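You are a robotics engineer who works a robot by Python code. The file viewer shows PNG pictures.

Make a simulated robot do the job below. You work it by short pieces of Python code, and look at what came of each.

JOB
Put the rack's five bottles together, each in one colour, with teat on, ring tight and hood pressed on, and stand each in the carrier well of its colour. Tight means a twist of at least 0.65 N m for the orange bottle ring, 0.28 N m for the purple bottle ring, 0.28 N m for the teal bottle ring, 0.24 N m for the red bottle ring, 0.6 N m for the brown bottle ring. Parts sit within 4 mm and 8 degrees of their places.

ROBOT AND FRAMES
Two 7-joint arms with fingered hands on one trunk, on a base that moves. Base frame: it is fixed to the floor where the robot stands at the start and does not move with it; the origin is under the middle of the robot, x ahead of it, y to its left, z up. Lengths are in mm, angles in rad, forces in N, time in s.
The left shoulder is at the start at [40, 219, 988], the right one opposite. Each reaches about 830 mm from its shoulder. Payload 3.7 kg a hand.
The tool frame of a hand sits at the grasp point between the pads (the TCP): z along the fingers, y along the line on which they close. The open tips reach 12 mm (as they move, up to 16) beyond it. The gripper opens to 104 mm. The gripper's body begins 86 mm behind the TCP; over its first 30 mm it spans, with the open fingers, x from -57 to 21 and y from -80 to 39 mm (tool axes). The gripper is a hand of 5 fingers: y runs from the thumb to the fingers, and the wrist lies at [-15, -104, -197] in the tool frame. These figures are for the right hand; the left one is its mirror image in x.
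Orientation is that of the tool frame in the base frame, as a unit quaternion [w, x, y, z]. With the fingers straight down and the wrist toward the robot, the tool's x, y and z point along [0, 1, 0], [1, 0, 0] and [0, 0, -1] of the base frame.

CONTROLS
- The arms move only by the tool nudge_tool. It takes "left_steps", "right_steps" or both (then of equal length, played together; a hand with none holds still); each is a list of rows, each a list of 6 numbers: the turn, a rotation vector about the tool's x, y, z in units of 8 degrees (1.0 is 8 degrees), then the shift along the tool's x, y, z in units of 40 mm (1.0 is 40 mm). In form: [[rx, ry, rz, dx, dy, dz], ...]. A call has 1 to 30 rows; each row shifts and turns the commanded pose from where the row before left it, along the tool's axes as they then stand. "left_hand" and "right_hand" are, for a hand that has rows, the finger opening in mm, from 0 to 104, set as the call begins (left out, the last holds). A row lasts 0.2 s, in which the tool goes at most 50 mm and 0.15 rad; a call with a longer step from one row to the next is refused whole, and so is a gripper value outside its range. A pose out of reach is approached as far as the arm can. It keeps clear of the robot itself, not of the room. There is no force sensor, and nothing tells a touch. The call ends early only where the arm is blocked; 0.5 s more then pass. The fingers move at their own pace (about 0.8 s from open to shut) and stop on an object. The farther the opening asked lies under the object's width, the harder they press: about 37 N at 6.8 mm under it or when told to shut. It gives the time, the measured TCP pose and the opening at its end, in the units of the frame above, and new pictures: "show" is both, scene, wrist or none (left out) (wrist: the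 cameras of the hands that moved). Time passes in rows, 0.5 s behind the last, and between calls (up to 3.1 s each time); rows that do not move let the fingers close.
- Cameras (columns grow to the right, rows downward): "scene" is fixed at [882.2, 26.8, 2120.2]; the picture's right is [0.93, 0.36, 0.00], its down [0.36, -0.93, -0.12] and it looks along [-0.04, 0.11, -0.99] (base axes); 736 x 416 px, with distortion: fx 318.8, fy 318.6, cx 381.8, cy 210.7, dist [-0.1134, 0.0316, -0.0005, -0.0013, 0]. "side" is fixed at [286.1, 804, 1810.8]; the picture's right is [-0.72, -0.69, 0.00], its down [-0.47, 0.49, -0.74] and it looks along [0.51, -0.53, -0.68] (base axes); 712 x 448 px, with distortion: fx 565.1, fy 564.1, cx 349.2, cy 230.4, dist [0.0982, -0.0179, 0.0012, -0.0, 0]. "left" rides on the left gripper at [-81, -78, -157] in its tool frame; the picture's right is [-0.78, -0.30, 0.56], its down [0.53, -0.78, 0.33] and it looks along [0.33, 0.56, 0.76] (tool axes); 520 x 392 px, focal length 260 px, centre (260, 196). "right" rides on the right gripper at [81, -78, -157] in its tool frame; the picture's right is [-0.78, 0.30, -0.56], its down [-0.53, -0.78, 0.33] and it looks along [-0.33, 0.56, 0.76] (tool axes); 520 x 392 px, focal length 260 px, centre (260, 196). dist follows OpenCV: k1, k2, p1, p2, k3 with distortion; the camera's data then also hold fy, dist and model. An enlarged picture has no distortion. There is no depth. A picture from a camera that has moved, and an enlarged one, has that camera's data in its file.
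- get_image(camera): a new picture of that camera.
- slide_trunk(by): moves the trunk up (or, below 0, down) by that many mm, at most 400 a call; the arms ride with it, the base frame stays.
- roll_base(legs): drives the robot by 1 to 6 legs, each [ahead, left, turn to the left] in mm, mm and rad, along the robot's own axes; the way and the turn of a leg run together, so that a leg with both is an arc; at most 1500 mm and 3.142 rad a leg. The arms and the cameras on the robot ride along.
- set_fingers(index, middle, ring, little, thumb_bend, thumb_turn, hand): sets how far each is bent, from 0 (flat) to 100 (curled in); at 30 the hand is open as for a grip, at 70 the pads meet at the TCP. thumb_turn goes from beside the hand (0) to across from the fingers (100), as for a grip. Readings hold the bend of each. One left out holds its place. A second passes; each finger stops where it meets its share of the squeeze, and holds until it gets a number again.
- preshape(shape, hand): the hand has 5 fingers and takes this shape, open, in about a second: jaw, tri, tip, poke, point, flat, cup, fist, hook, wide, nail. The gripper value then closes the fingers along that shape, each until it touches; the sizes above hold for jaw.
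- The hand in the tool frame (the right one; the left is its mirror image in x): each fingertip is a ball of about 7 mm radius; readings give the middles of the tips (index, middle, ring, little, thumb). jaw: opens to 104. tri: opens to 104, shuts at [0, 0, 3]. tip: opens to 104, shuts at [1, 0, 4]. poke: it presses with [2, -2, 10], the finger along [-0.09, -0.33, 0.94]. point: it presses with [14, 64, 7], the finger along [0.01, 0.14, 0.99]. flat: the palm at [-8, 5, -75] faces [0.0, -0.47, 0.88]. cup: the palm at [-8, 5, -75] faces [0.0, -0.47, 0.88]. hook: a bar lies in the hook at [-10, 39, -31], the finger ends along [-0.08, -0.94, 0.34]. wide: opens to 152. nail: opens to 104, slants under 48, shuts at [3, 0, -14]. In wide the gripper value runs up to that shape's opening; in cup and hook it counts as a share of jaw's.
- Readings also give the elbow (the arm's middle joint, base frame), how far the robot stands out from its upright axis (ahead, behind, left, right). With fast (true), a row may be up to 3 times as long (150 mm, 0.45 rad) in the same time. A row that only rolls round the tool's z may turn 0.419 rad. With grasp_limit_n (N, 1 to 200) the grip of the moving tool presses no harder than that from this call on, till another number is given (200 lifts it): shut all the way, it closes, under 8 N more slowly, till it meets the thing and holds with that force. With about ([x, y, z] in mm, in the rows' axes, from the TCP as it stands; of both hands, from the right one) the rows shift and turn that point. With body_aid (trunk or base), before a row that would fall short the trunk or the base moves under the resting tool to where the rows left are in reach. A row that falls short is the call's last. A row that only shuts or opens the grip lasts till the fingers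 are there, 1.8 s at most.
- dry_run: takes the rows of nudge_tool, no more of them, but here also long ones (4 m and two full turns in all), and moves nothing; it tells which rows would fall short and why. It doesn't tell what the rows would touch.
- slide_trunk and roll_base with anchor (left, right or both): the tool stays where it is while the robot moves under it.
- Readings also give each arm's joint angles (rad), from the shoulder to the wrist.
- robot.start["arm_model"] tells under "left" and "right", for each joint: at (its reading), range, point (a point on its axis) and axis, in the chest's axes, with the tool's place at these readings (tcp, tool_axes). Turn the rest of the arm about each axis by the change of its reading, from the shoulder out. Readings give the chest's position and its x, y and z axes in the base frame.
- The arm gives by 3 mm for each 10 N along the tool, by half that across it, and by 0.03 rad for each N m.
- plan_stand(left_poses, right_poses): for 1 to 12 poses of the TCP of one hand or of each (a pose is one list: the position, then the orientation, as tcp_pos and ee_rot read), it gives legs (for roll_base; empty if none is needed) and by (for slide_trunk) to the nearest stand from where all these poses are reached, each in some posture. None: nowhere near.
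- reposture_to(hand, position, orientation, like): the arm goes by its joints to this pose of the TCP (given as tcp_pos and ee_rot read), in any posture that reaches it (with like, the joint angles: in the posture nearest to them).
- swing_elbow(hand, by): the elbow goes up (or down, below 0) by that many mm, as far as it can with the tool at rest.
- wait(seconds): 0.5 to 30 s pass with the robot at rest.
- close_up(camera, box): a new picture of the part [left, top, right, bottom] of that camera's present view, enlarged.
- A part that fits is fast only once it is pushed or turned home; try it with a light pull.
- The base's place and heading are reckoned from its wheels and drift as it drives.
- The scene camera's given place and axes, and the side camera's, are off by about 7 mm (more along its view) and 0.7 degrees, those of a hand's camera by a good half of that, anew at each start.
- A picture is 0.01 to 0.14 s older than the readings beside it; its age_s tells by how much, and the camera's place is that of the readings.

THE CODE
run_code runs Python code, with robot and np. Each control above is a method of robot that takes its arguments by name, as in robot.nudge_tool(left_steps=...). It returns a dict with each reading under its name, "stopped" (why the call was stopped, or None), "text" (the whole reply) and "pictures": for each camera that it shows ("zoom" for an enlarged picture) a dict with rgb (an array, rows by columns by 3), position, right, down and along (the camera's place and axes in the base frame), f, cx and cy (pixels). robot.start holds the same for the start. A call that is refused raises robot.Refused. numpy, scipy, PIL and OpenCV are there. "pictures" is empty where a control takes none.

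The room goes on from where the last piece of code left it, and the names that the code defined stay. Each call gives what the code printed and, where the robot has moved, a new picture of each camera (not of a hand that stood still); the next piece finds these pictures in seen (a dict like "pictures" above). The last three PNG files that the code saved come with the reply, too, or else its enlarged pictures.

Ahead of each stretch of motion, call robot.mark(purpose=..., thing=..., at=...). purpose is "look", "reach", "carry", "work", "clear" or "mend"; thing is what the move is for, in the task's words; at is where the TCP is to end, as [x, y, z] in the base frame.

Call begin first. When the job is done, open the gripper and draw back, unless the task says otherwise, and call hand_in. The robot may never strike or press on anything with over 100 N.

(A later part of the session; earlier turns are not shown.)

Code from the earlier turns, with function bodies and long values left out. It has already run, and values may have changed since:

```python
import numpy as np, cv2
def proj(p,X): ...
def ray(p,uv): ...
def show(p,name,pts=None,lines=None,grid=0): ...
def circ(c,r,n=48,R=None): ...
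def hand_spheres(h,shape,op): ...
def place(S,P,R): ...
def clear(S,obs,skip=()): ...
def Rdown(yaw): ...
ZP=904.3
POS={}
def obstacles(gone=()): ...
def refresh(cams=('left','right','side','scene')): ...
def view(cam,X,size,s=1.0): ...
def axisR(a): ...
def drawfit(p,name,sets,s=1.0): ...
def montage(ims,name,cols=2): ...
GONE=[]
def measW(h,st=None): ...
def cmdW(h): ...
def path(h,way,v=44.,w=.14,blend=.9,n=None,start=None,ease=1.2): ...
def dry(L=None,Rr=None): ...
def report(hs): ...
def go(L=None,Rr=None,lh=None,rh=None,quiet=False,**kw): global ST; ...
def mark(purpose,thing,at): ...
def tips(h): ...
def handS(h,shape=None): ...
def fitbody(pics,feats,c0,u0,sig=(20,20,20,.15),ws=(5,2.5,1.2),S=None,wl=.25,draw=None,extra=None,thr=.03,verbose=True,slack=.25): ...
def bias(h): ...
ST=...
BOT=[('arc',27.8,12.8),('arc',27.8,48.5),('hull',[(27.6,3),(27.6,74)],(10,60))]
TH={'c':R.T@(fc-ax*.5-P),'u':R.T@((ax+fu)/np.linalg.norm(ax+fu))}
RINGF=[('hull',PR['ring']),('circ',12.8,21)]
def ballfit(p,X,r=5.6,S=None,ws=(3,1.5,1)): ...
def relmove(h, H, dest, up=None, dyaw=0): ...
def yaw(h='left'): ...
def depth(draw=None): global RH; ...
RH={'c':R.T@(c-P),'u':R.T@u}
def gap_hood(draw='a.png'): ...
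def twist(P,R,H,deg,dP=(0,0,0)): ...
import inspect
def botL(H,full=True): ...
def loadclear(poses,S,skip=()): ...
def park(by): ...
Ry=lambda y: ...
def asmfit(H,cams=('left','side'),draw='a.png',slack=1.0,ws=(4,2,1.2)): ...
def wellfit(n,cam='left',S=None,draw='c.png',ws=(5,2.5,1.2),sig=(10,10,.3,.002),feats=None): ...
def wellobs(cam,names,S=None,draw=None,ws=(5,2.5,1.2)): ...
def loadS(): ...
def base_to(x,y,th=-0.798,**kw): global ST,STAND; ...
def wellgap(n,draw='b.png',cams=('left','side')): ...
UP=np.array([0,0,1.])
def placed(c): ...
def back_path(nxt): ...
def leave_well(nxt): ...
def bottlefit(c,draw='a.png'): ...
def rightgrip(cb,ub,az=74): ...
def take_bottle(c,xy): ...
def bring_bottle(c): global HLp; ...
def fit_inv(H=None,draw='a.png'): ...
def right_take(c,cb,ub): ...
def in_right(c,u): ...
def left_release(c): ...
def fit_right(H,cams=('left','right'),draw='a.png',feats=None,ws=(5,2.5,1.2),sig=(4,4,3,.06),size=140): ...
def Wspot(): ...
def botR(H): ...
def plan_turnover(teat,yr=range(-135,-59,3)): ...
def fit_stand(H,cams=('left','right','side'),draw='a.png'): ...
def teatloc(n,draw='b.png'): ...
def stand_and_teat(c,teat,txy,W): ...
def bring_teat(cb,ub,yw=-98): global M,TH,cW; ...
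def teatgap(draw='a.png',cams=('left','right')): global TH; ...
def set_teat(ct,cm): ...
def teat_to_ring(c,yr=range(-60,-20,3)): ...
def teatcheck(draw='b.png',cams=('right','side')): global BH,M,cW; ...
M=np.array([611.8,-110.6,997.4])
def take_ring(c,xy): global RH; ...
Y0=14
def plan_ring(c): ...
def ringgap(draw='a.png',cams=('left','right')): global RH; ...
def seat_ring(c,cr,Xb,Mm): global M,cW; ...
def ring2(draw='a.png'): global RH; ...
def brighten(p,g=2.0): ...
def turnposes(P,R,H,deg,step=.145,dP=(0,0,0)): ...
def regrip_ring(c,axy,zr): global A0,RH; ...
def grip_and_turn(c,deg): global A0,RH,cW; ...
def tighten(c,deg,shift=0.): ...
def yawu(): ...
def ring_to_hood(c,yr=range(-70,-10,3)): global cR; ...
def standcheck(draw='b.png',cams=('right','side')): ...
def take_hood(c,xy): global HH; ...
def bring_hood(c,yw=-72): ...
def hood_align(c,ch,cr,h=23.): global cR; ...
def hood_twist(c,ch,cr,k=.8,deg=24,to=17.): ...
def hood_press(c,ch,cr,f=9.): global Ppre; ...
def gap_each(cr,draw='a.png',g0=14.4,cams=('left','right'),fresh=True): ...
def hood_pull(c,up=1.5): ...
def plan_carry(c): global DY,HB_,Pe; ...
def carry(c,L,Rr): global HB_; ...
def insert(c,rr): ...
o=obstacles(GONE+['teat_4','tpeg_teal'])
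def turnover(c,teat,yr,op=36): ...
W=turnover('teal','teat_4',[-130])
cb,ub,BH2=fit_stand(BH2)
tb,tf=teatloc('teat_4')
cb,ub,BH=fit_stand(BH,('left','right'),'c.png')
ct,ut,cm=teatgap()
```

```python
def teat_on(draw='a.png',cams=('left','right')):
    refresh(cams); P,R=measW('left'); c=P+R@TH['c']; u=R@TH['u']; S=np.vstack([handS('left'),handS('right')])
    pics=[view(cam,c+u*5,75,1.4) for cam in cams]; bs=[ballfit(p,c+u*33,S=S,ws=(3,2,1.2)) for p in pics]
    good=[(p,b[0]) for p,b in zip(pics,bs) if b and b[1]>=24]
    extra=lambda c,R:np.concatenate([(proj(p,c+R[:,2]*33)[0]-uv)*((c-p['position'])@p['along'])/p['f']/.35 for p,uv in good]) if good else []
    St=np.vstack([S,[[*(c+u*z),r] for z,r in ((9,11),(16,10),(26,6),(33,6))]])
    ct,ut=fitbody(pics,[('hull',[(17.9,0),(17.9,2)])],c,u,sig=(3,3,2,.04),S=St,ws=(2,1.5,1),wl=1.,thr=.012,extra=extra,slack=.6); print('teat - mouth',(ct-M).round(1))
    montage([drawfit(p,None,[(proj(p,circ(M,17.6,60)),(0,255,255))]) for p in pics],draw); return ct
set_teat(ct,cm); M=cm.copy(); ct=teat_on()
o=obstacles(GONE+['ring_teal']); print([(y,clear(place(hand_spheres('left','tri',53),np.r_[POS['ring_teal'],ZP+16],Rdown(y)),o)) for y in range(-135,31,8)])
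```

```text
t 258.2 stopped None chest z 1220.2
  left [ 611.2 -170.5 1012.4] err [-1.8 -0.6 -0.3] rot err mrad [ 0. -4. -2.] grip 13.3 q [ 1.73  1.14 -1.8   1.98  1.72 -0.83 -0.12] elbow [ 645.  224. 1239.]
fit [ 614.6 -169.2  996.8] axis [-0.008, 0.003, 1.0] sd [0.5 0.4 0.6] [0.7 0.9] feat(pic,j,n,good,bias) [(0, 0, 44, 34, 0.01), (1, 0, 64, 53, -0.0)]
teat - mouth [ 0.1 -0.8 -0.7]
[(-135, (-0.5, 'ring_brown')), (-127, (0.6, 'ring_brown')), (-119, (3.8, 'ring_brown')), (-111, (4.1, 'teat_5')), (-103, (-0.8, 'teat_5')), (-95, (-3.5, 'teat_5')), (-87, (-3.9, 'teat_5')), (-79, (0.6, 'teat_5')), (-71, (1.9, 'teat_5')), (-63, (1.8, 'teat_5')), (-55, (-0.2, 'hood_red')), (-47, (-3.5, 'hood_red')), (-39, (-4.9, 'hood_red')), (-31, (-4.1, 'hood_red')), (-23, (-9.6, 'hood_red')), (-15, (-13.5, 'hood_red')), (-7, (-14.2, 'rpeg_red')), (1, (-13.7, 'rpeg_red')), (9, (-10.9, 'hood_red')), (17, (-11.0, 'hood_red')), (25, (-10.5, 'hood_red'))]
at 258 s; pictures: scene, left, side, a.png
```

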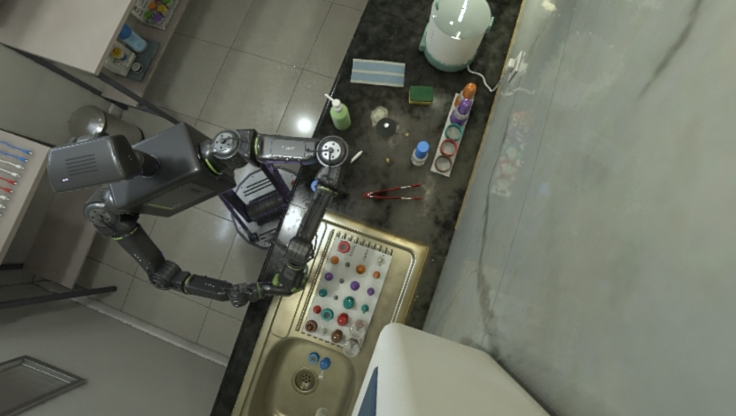

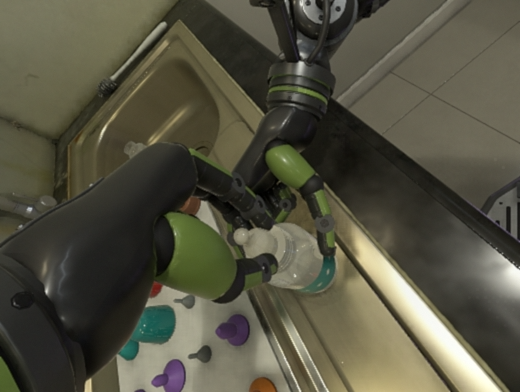

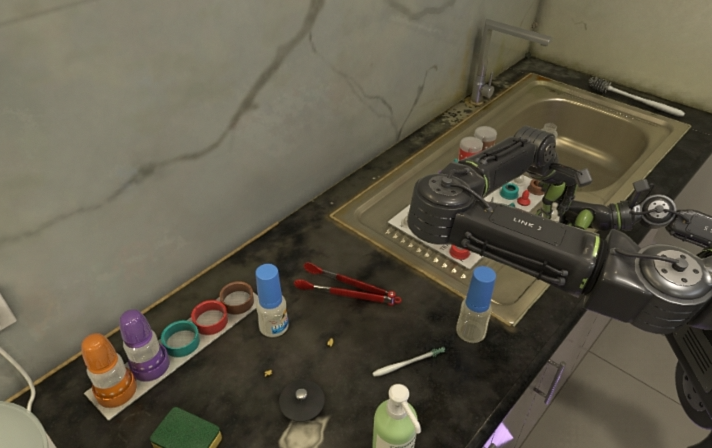

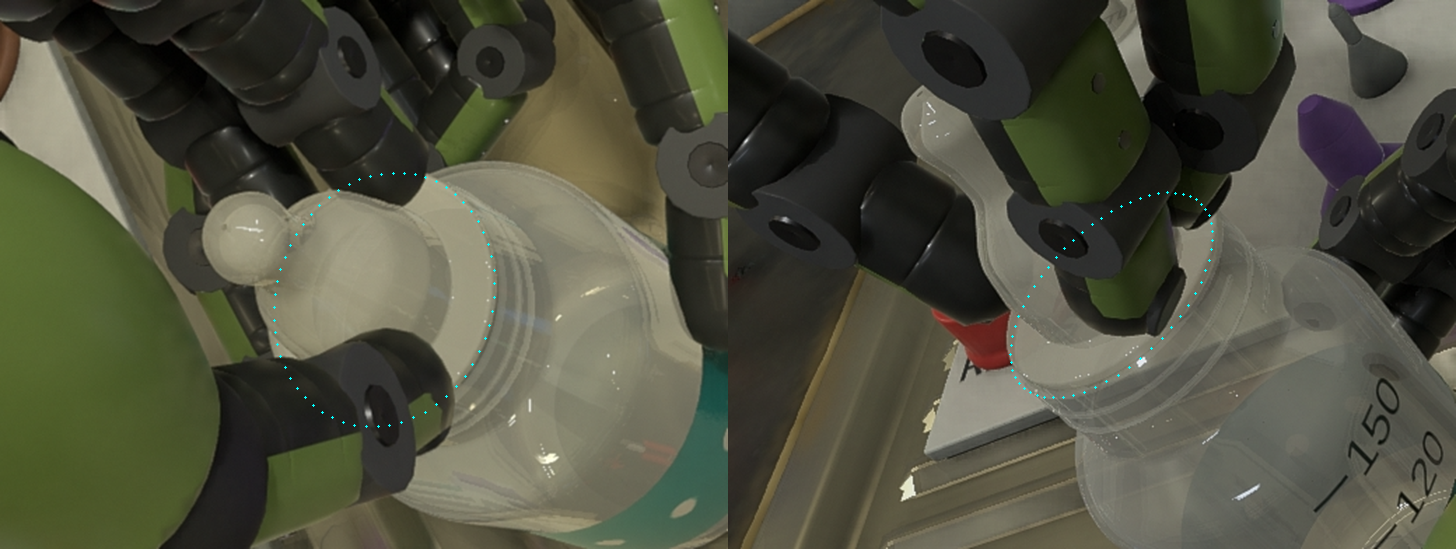

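```python
BH2=dict(BH); rxy=teat_to_ring('teal',range(-121,-108,2))
refresh(['left','right']); S=np.vstack([handS('left'),handS('right')])
c_,u_=fitbody([(view('left',np.r_[rxy,ZP+10],80,1.4),RINGF),(view('right',np.r_[rxy,ZP+10],80,1.4),RINGF)],RINGF,np.r_[rxy,ZP],UP,sig=(3,3,1,.06),S=S,ws=(3,2,1.2),slack=1.,draw='b.png')
show(view('right',M,90,1.2),'c.png',lines=[circ(M+[0,0,1],17.9)])
```

```text
ring_teal yaw -115 clear 5.0
left 11 rows; clear (16.3, 'work', 0) over top 52 arm 82.8 ik err 0.001 margin 0.58 q [ 1.48  0.51 -1.59  0.67  2.17 -1.19 -1.2 ] elbow [ 642.   25. 1194.]
between hands min 52 at 1 [54, 52, 53, 59, 71, 89, 106, 116, 115, 115, 115]
t 262.5 stopped None chest z 1219.4
  left [ 771.6 -288.7  966.6] err [ 1.7  0.1 -1.4] rot err mrad [-1.  4.  2.] grip 52.9 q [ 1.47  0.52 -1.55  0.68  2.14 -1.2  -1.19] elbow [ 642.   30. 1194.]
  right [ 613.3 -170.9  947.3] err [ 0.3 -0.9  1.9] rot err mrad [ 5. -0.  2.] grip 44.4 q [ 0.79  0.17 -1.11  1.37 -1.58  0.56 -2.67] elbow [ 164. -360. 1003.]
[[8.9, 32.4, 3.6], [-8.2, 30.4, 4.2], [1.0, -30.6, 3.4]]
Rteal [ 771.3 -288.6  924.2] vs map [1.4 0.2] good 0.93
fit [ 769.6 -288.6  904.8] axis [0.006, -0.009, 1.0] sd [0.7 0.5 0.5] [0.4 0.3] feat(pic,j,n,good,bias) [(0, 0, 111, 110, 0.11), (0, 1, 48, 47, -0.09), (1, 0, 103, 86, 0.08), (1, 1, 45, 41, -0.08)]
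at 263 s; pictures: scene, right, left, side, a.png, b.png, c.png
```

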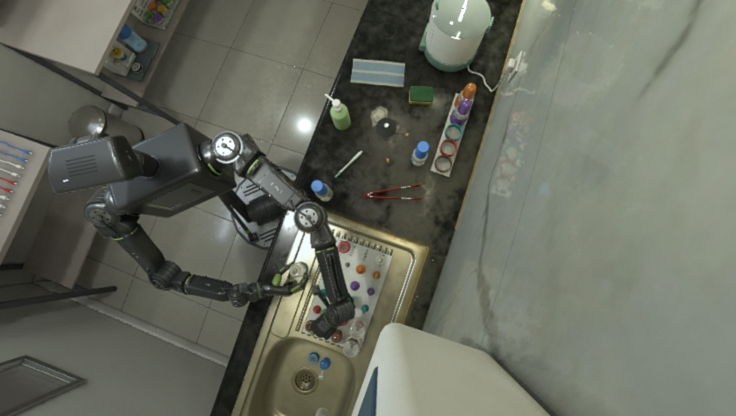

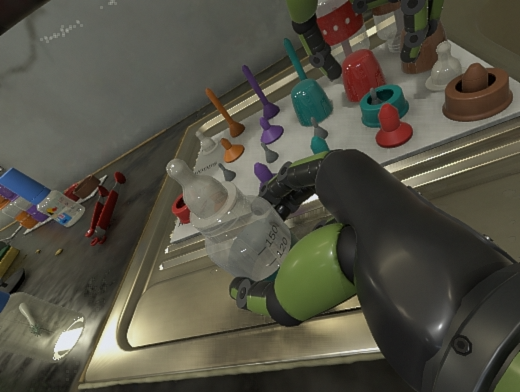

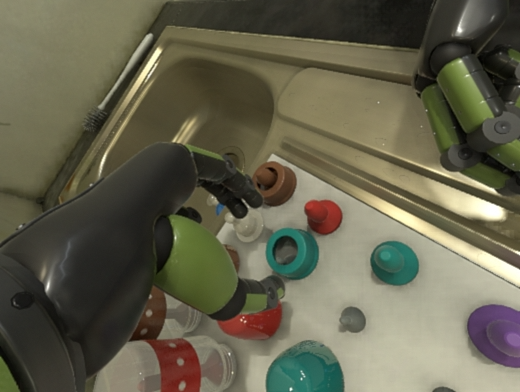

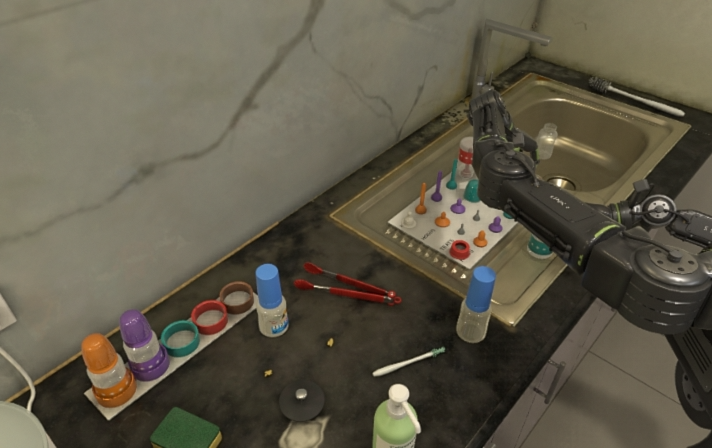

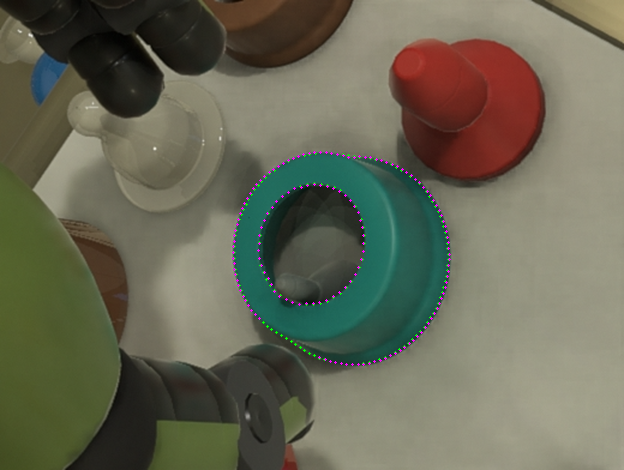

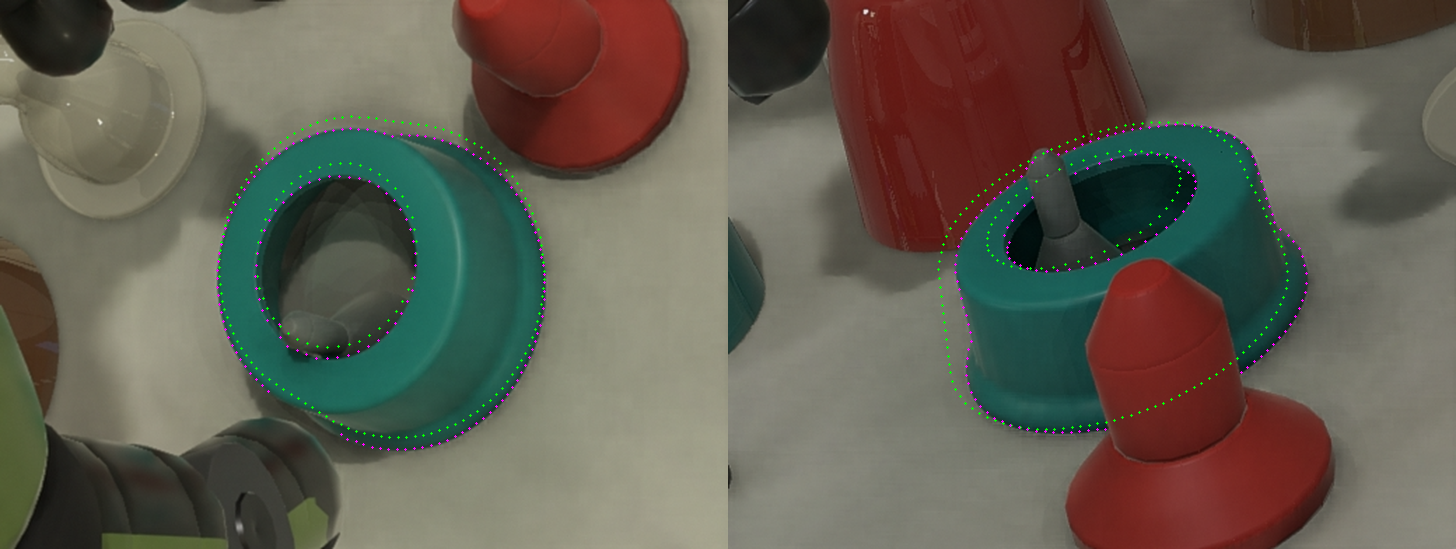

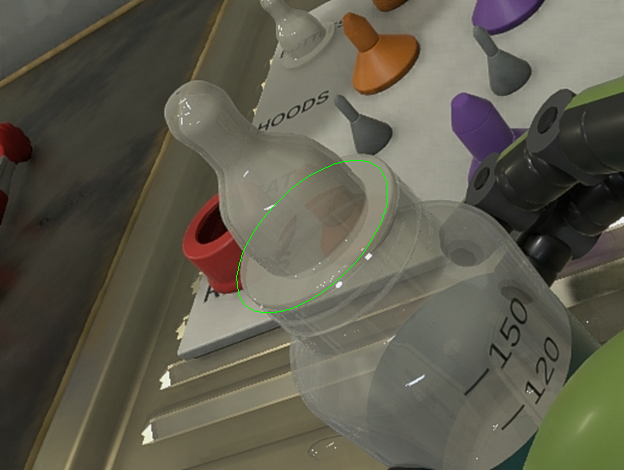

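```python
exec(inspect.getsource(plan_ring).replace("M+[0,0,9],Y0)","M+[0,0,9],Y0-18)").replace("yt=2","yt=-8").replace("assert dry(L); return L","assert dry(L); return L"))
take_ring('teal',rxy); assert 32<ST['left_grip_width']<42
L=plan_ring('teal')
```

```text
left 5 rows; clear (5.7, 'ring_brown', 4) over top 4 arm 65.1 ik err 0.001 margin 0.58 q [ 1.39  0.48 -1.55  0.62  2.14 -1.15 -1.27] elbow [ 639.   19. 1167.]
between hands min 108 at 4 [115, 115, 114, 111, 108]
t 264.0 stopped None chest z 1218.5
  left [ 769.8 -289.   920.1] err [-0.2 -0.3 -0.3] rot err mrad [-1.  4.  4.] grip 52.9 q [ 1.4   0.48 -1.58  0.62  2.18 -1.14 -1.27] elbow [ 635.   23. 1166.]
265.3 37.9 [[-8.4, 23.8, 3.7], [9.4, 24.9, 4.0], [-0.2, -28.4, 2.8]]
fit [ 772.4 -288.4  904.7] axis [0.004, -0.004, 1.0] sd [0.3 0.4 0.4] [0.6 0.6] feat(pic,j,n,good,bias) [(0, 0, 97, 92, 0.11), (0, 1, 48, 43, -0.08)]
in hand [ 1.9 -1.4 15.8] [ 0.003  0.005 -1.   ]
left 19 rows; clear (5.2, 'work', 16) over top 59 arm 76.6 ik err 0.001 margin 0.35 q [ 1.98  0.69 -2.05  2.15  1.18 -1.59  2.17] elbow [ 647.   94. 1313.]
between hands min 41 at 21 [111, 114, 112, 102, 88, 76, 65, 56, 53, 55, 58, 62]
ring clear [-1, 4, 16, 21, 31, 42, 52, 63, 66, 55, 46, 36, 26, 20, 16, 16, 16, 11, 3, 2, 2, 1]
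dry: every row is in reach
at 265 s; pictures: scene, left, side, a.png
```

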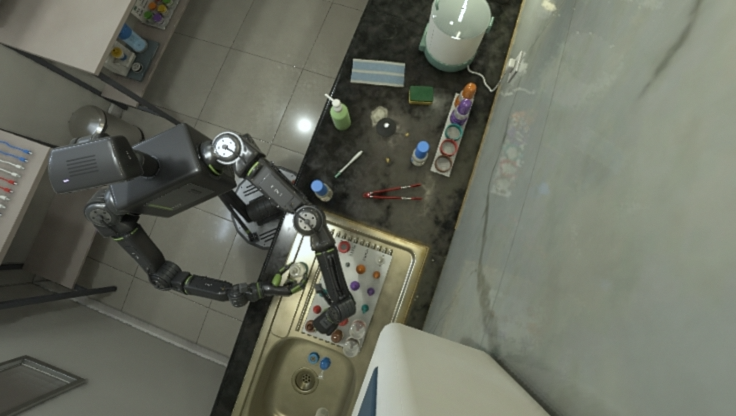

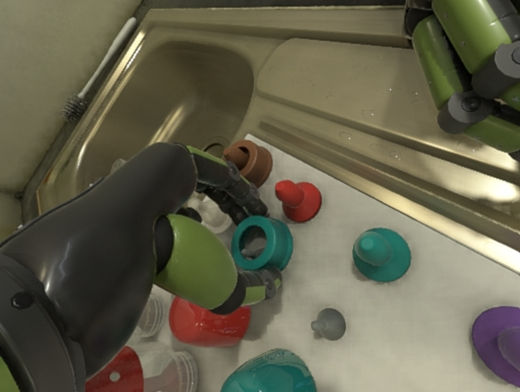

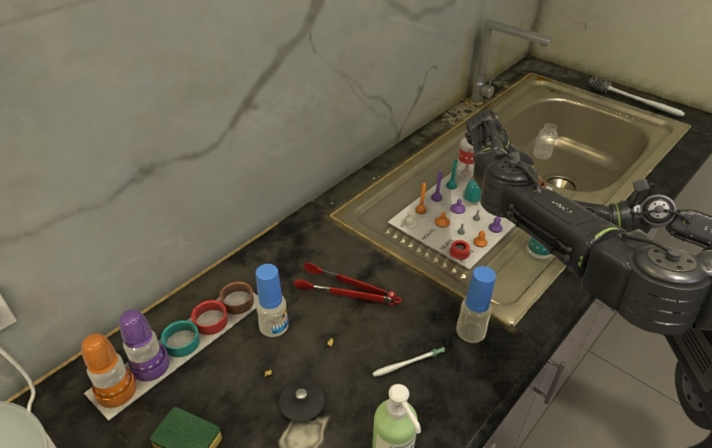

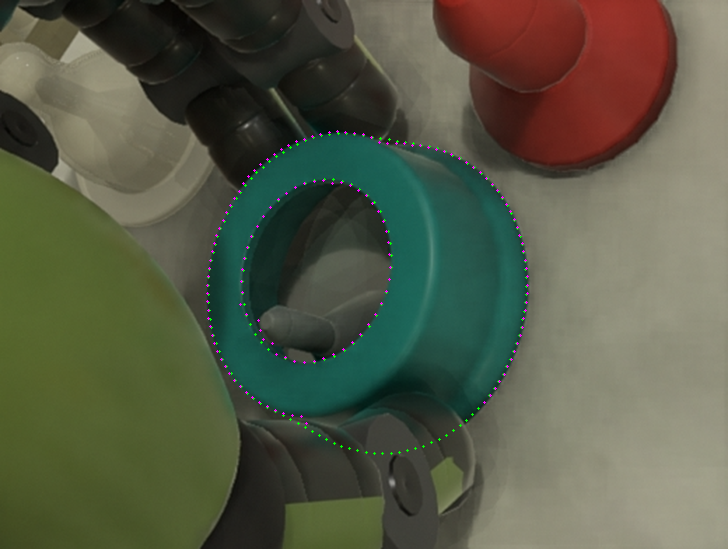

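```python
mark('carry','teal ring',L[-1][0]); go(L)
cr,ur,Xb,Mm=ringgap('c.png'); cr,ur,Xt=ring2()
```

```text
t 270.0 stopped None chest z 1218.3
  left [ 614.2 -169.1 1021.3] err [-1.5  1.4 -0.9] rot err mrad [ 1.  3. -5.] grip 35.8 q [ 1.98  0.7  -2.04  2.16  1.17 -1.6   2.16] elbow [ 641.  100. 1311.]
fit [ 614.  -169.  1004.8] axis [-0.002, -0.011, 1.0] sd [0.5 0.5 0.4] [0.4 0.4] feat(pic,j,n,good,bias) [(0, 0, 100, 94, 0.02), (0, 1, 48, 31, -0.03), (1, 0, 82, 74, 0.0)]
in hand [-0.  -0.2 16.5] [-0.006 -0.    -1.   ]
ball [ 615.  -168.2 1030.4] (35, 38) ring - ball [-1.  -0.8]
fit [ 614.6 -169.1  894.8] axis [0.014, 0.017, 1.0] sd [0.7 0.6 0.7] [0.4 0.4] feat(pic,j,n,good,bias) [(0, 0, 18, 17, 0.06), (0, 1, 19, 19, -0.12), (0, 2, 11, 7, -0.11), (1, 1, 21, 21, -0.0), (1, 2, 14, 9, -0.11)]
mouth [ 616.1 -167.4  995.9] ring - mouth [-2.  -1.6  8.9]
fit [ 613.8 -169.2 1004.9] axis [-0.001, -0.009, 1.0] sd [0.5 0.5 0.4] [0.4 0.5] feat(pic,j,n,good,bias) [(0, 0, 99, 95, 0.03), (0, 1, 48, 33, -0.03), (1, 0, 82, 72, -0.02)]
in hand [-0.2 -0.4 16.4] [-0.005  0.001 -1.   ] ball [ 615.9 -168.3 1029.5] [36, 35] ring - ball [ -2.1  -1.  -24.5]
at 270 s; pictures: scene, left, side, b.png, c.png, a.png
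```

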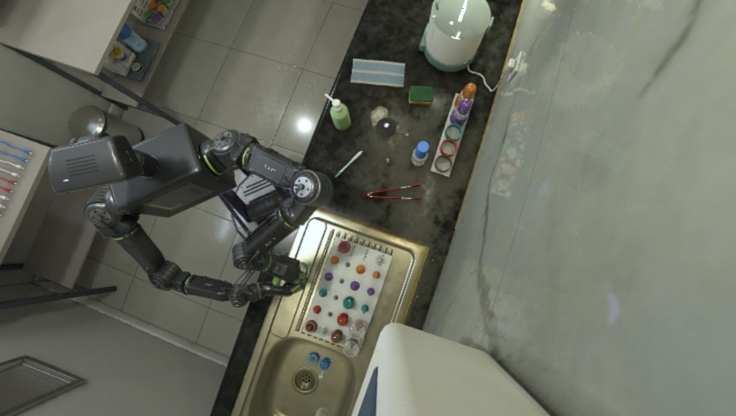

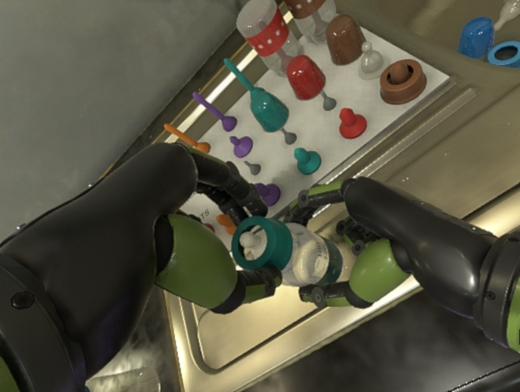

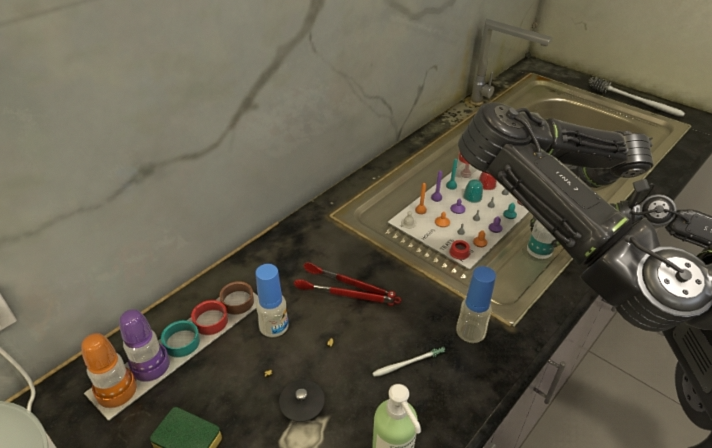

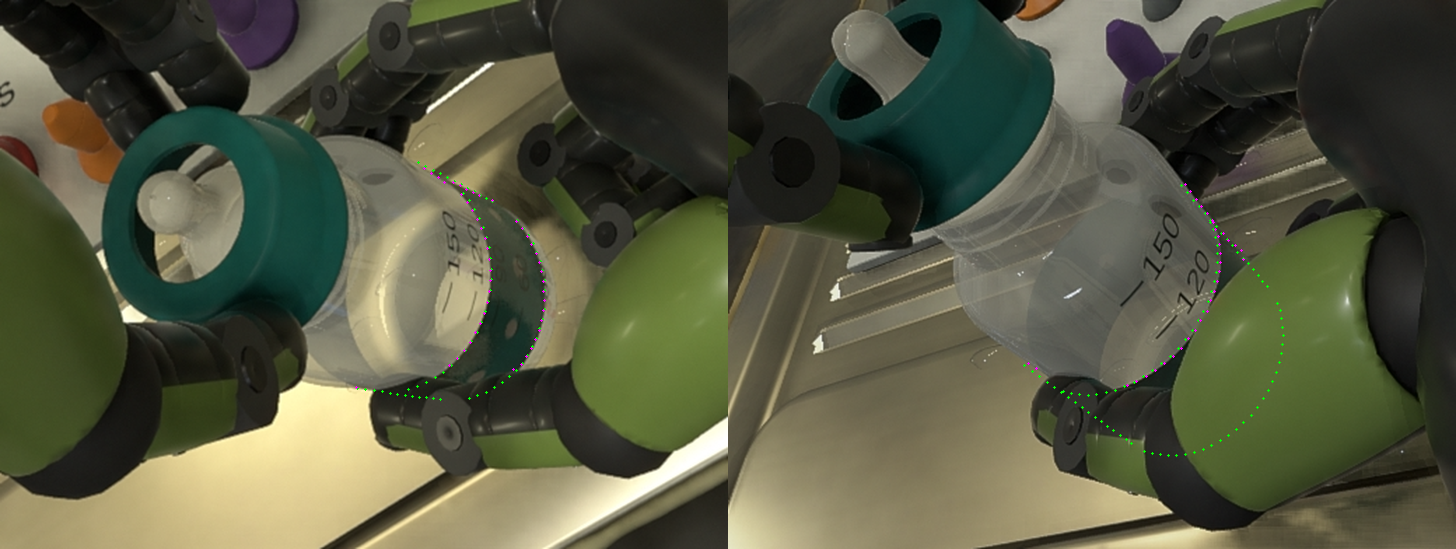

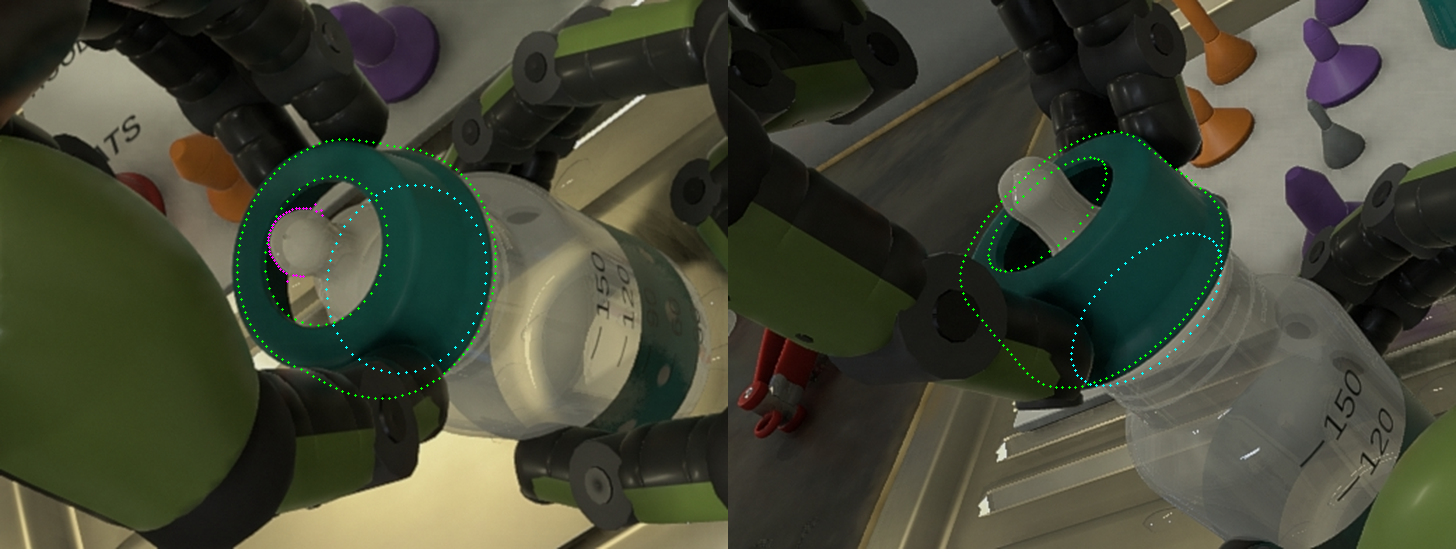

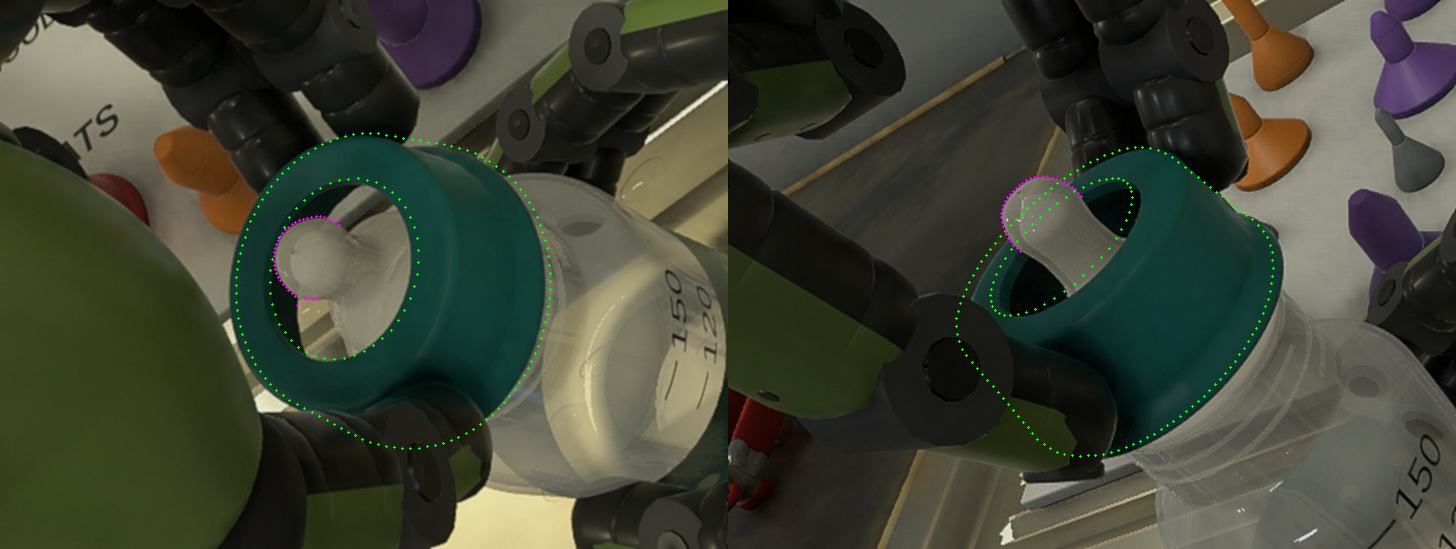

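```python
def ring_each(draw='a.png'):
    cr,ur,Xt=ring2(draw); S=np.vstack([handS('left'),handS('right')]); A=[]; B=[]
    for cam in ('left','right'):
        p=view(cam,cr+ur*14,80,1.4); v=cr+ur*12-p['position']; v/=np.linalg.norm(v)
        c1,u1=fitbody([p],RINGF if cam=='left' else RINGF[:1],cr,ur,sig=(5,5,5,.002),S=S,ws=(2.5,1.5,1),slack=.01,extra=lambda cc,R:[(cc-cr)@v/.05],verbose=False)
        b=ballfit(p,Xt,S=S if cam=='right' else None,ws=(2.5,1.5,1))
        if not b or b[1]<20: print(cam,'no ball'); continue
        o,d=ray(p,b[0]); E=axisR(d)[:,:2].T
        for e in E: A.append(e); B.append(e@(c1-o))
    if len(A)<4: return cr,ur,cr-Xt
    g=np.linalg.lstsq(np.array(A),np.array(B),rcond=None)[0]; print('ring - ball, picture by picture',g.round(2)); return cr,ur,g
cr,ur,g=ring_each(None or 'b.png')
def ring_align(c,cr,g,k=.9):
    P1,R1=relmove('left',RH,cr+[-g[0]*k,-g[1]*k,-29.0-g[2]],UP)
    mark('carry',c+' ring',P1); go(path('left',[(P1,R1,3)],w=.02)); return ring_each()
cr,ur,g=ring_align('teal',cr,g)
```

```text
fit [ 613.9 -169.2 1004.9] axis [-0.002, -0.008, 1.0] sd [0.5 0.5 0.4] [0.4 0.5] feat(pic,j,n,good,bias) [(0, 0, 99, 95, 0.03), (0, 1, 48, 30, -0.04), (1, 0, 83, 72, -0.01)]
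in hand [-0.2 -0.3 16.4] [-0.004  0.    -1.   ] ball [ 616.  -168.3 1029.5] [35, 35] ring - ball [ -2.1  -1.  -24.5]
ring - ball, picture by picture [ -0.23   0.64 -26.44]
t 270.9 stopped None chest z 1218.0
  left [ 615.8 -171.3 1018.6] err [-0.2 -0.3 -1. ] rot err mrad [ 1. -1.  3.] grip 35.8 q [ 1.97  0.7  -2.04  2.16  1.16 -1.59  2.17] elbow [ 642.   98. 1312.]
fit [ 615.4 -170.4 1002. ] axis [-0.006, 0.0, 1.0] sd [0.5 0.5 0.5] [0.4 0.5] feat(pic,j,n,good,bias) [(0, 0, 97, 93, -0.01), (0, 1, 48, 36, -0.02), (1, 0, 79, 73, 0.01)]
in hand [ 0.9 -0.6 16.6] [-0.004 -0.002 -1.   ] ball [ 615.3 -169.3 1029.9] [37, 35] ring - ball [  0.1  -1.2 -27.9]
ring - ball, picture by picture [  1.05  -0.32 -28.84]
at 271 s; pictures: scene, side, b.png, a.png
```

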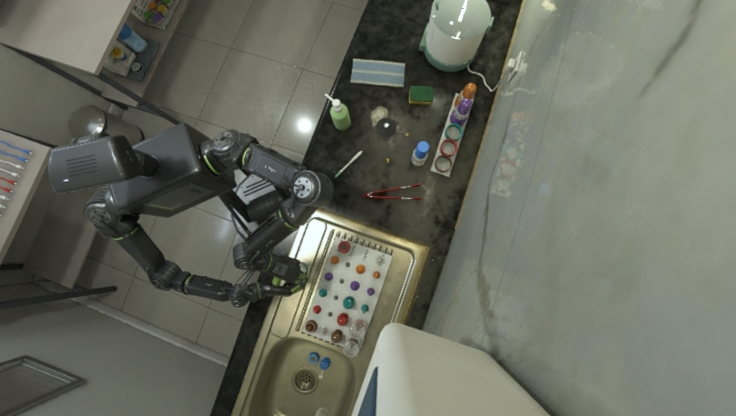

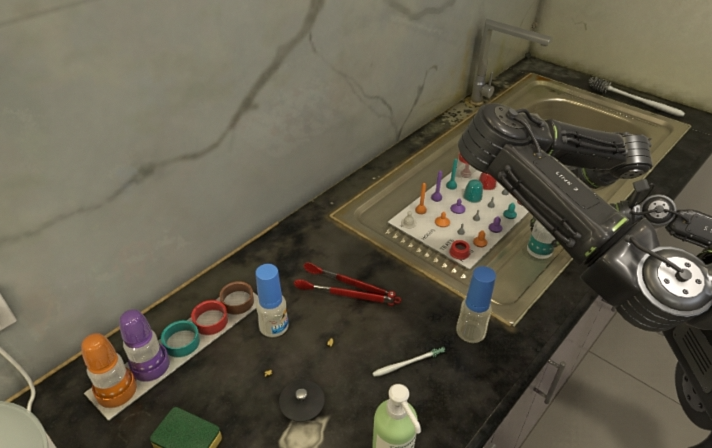

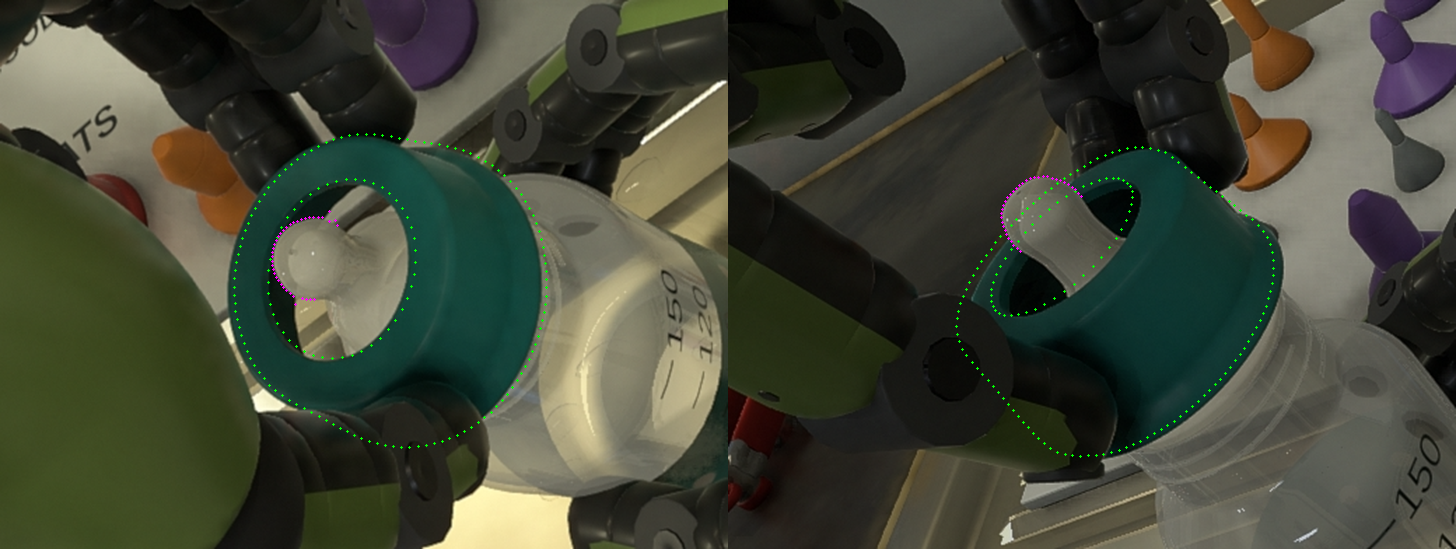

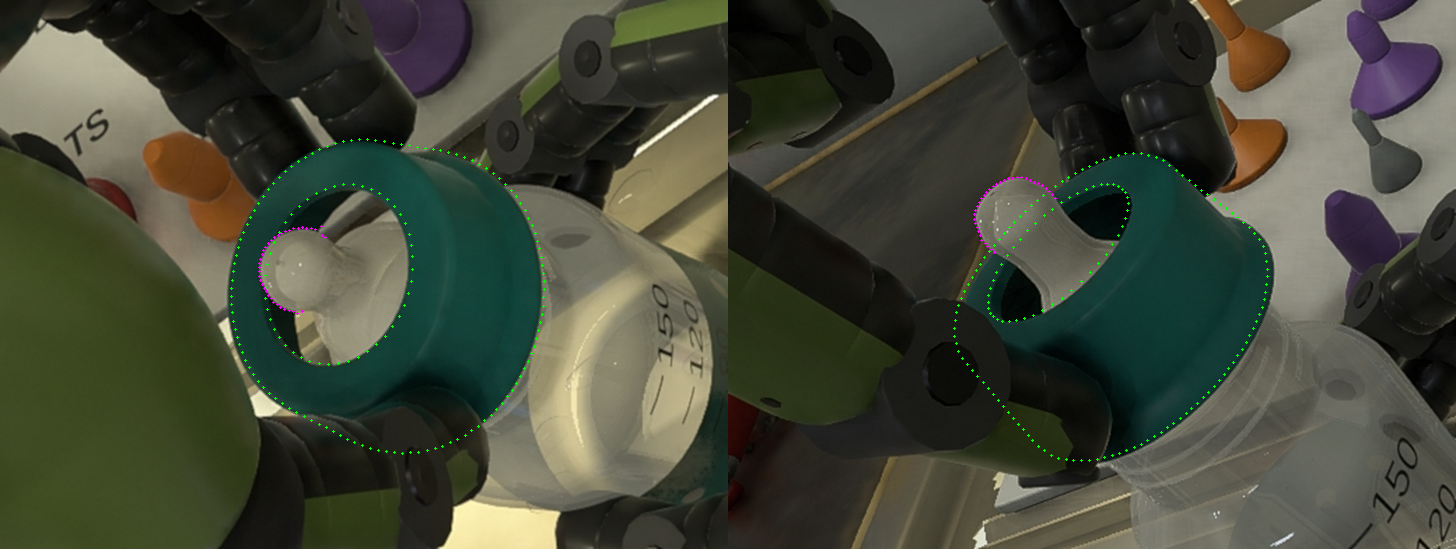

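```python
def ring_in(c,g,k=.7):
    P,R=cmdW('left'); d=np.array([-g[0]*k,-g[1]*k,0]); h=-g[2]; deg=-(Y0-yaw()); dz=34.6-h
    L=[(P+d*.7-[0,0,.3],R)]+[twist(P+d,R,RH,deg*t,(0,0,-dz*s)) for t,s in ((.08,.2),(.3,.45),(.55,.7),(.8,.92),(1,1))]
    mark('carry',c+' ring',L[-1][0]); go(L,quiet=True); report(['left','right']); return ring_each()
cr,ur,g=ring_in('teal',g)
```

```text
t 272.6 stopped None chest z 1219.2
  left [ 614.6 -170.7 1013.6] err [-0.9 -0.1 -0.3] rot err mrad [ 2. -4.  2.] grip 35.9 q [ 1.93  0.6  -2.02  2.06  1.29 -1.72  2.44] elbow [ 640.   66. 1308.]
  right [ 613.1 -171.3  946.9] err [ 0.1 -1.3  1.5] rot err mrad [2. 1. 1.] grip 44.0 q [ 0.79  0.16 -1.11  1.37 -1.58  0.56 -2.67] elbow [ 166. -359. 1000.]
fit [ 614.  -169.8  996.7] axis [-0.019, 0.006, 1.0] sd [0.6 0.5 0.5] [0.5 0.5] feat(pic,j,n,good,bias) [(0, 0, 96, 91, 0.03), (0, 1, 42, 36, -0.04), (1, 0, 67, 62, -0.0)]
in hand [ 1.1 -0.5 16.9] [ 0.007 -0.009 -1.   ] ball [ 615.7 -168.3 1029.8] [34, 35] ring - ball [ -1.7  -1.6 -33.1]
ring - ball, picture by picture [ -0.22   0.02 -34.64]
at 273 s; pictures: scene, left, side, a.png
```

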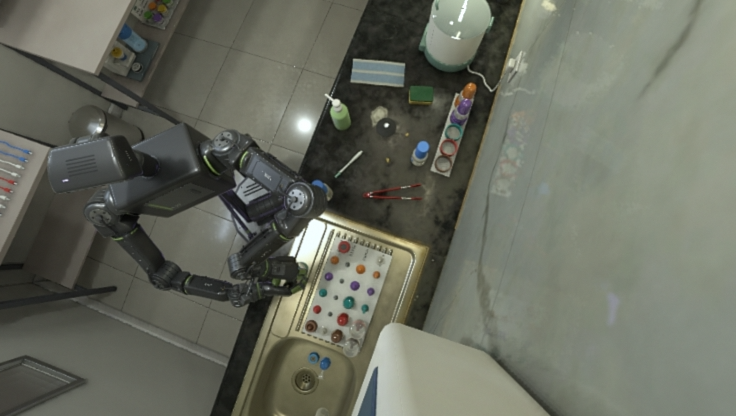

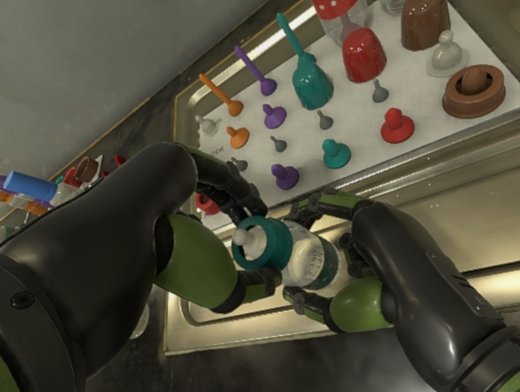

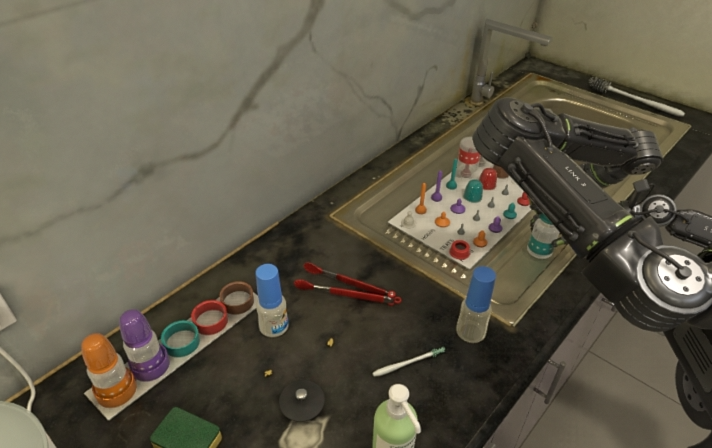

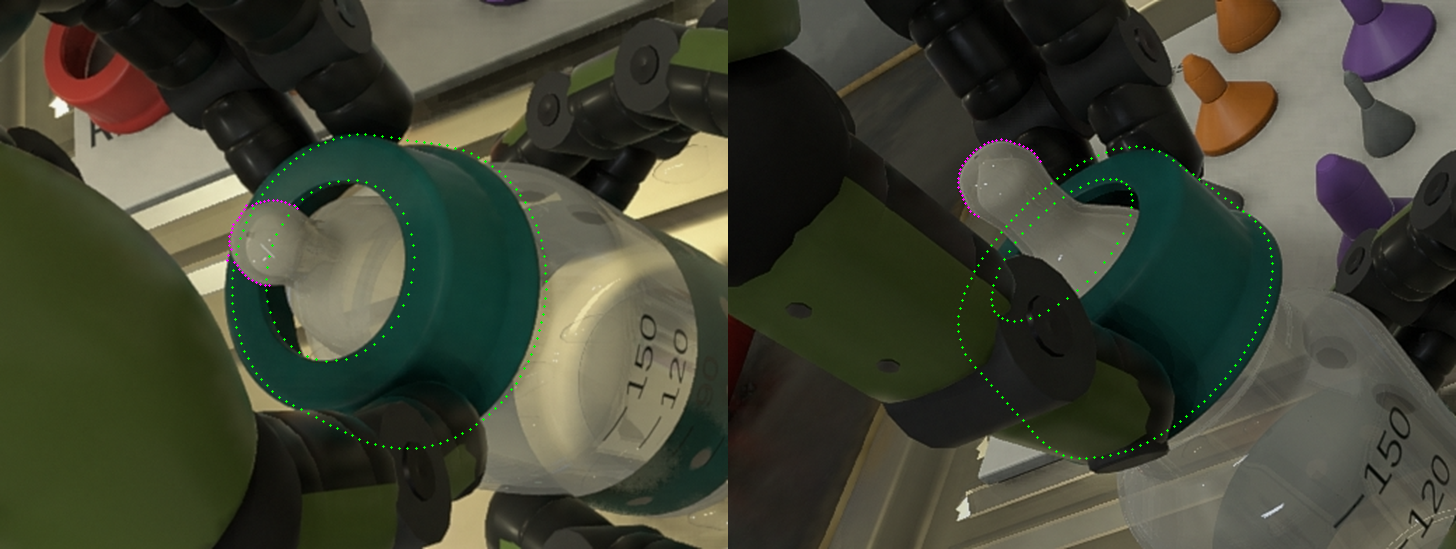

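```python
def ring_thread(c,g):
    P,R=cmdW('left'); T=P-[0,0,47.4+g[2]]; b0=bias('left')
    mark('work',c+' ring',T); go(path('left',[(T,R,4.5)],blend=.6,ease=.8),quiet=True); report(['left']); d=depth()
    assert 43.3<d<45.6 and bias('left')[2]-b0[2]<6,'not on the thread'
    P,R=cmdW('left'); b=bias('left')
    for deg in (274,270,264,256):
        Lb=turnposes(P,R,RH,deg,.2,(b[0]*.6-.4,b[1]*.6,-1.0))
        if dry(Lb): break
    print(deg); mark('work',c+' ring',Lb[-1][0]); go(Lb,quiet=True,fast=True); report(['left','right']); d1=depth('a.png'); print(tips('left')[[0,1,4]].tolist(),tips('right')[[0,1,4]].tolist()); return d1
d1=ring_thread('teal',g)
```

```text
t 273.9 stopped None chest z 1219.2
  left [ 614.7 -169.6 1002.4] err [-0.8  1.   1.3] rot err mrad [-1. -5.  2.] grip 35.2 q [ 1.9   0.6  -2.03  2.05  1.27 -1.71  2.46] elbow [ 640.   65. 1302.]
tip over ring base 44.73 miss 0.2 n 32 ring [ 614.5 -170.5  987.1] [-0.008 -0.     1.   ] in hand [-0.7 -0.5 15.3]
dry: every row is in reach
274
t 279.4 stopped None chest z 1219.1
  left [ 614.6 -167.3 1000.7] err [-0.3  1.2  0.6] rot err mrad [ 0. -1. -3.] grip 35.7 q [ 1.77  0.45 -1.95  1.43  1.98 -1.93 -2.82] elbow [ 632.   13. 1268.]
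  right [ 612.8 -171.5  947. ] err [-0.2 -1.5  1.6] rot err mrad [ 3. -2.  2.] grip 43.7 q [ 0.79  0.17 -1.11  1.38 -1.58  0.56 -2.66] elbow [ 168. -364. 1004.]
tip over ring base 47.51 miss 0.0 n 37 ring [ 615.2 -169.5  983.3] [ 0.    -0.001  1.   ] in hand [-0.1 -2.3 17.4]
[[-7.9, 23.3, 4.0], [9.1, 23.8, 3.2], [-1.4, -26.9, 3.0]] [[8.3, 30.2, 4.1], [-9.0, 30.7, 3.1], [1.2, -30.8, 3.4]]
at 279 s; pictures: scene, left, side, a.png
```

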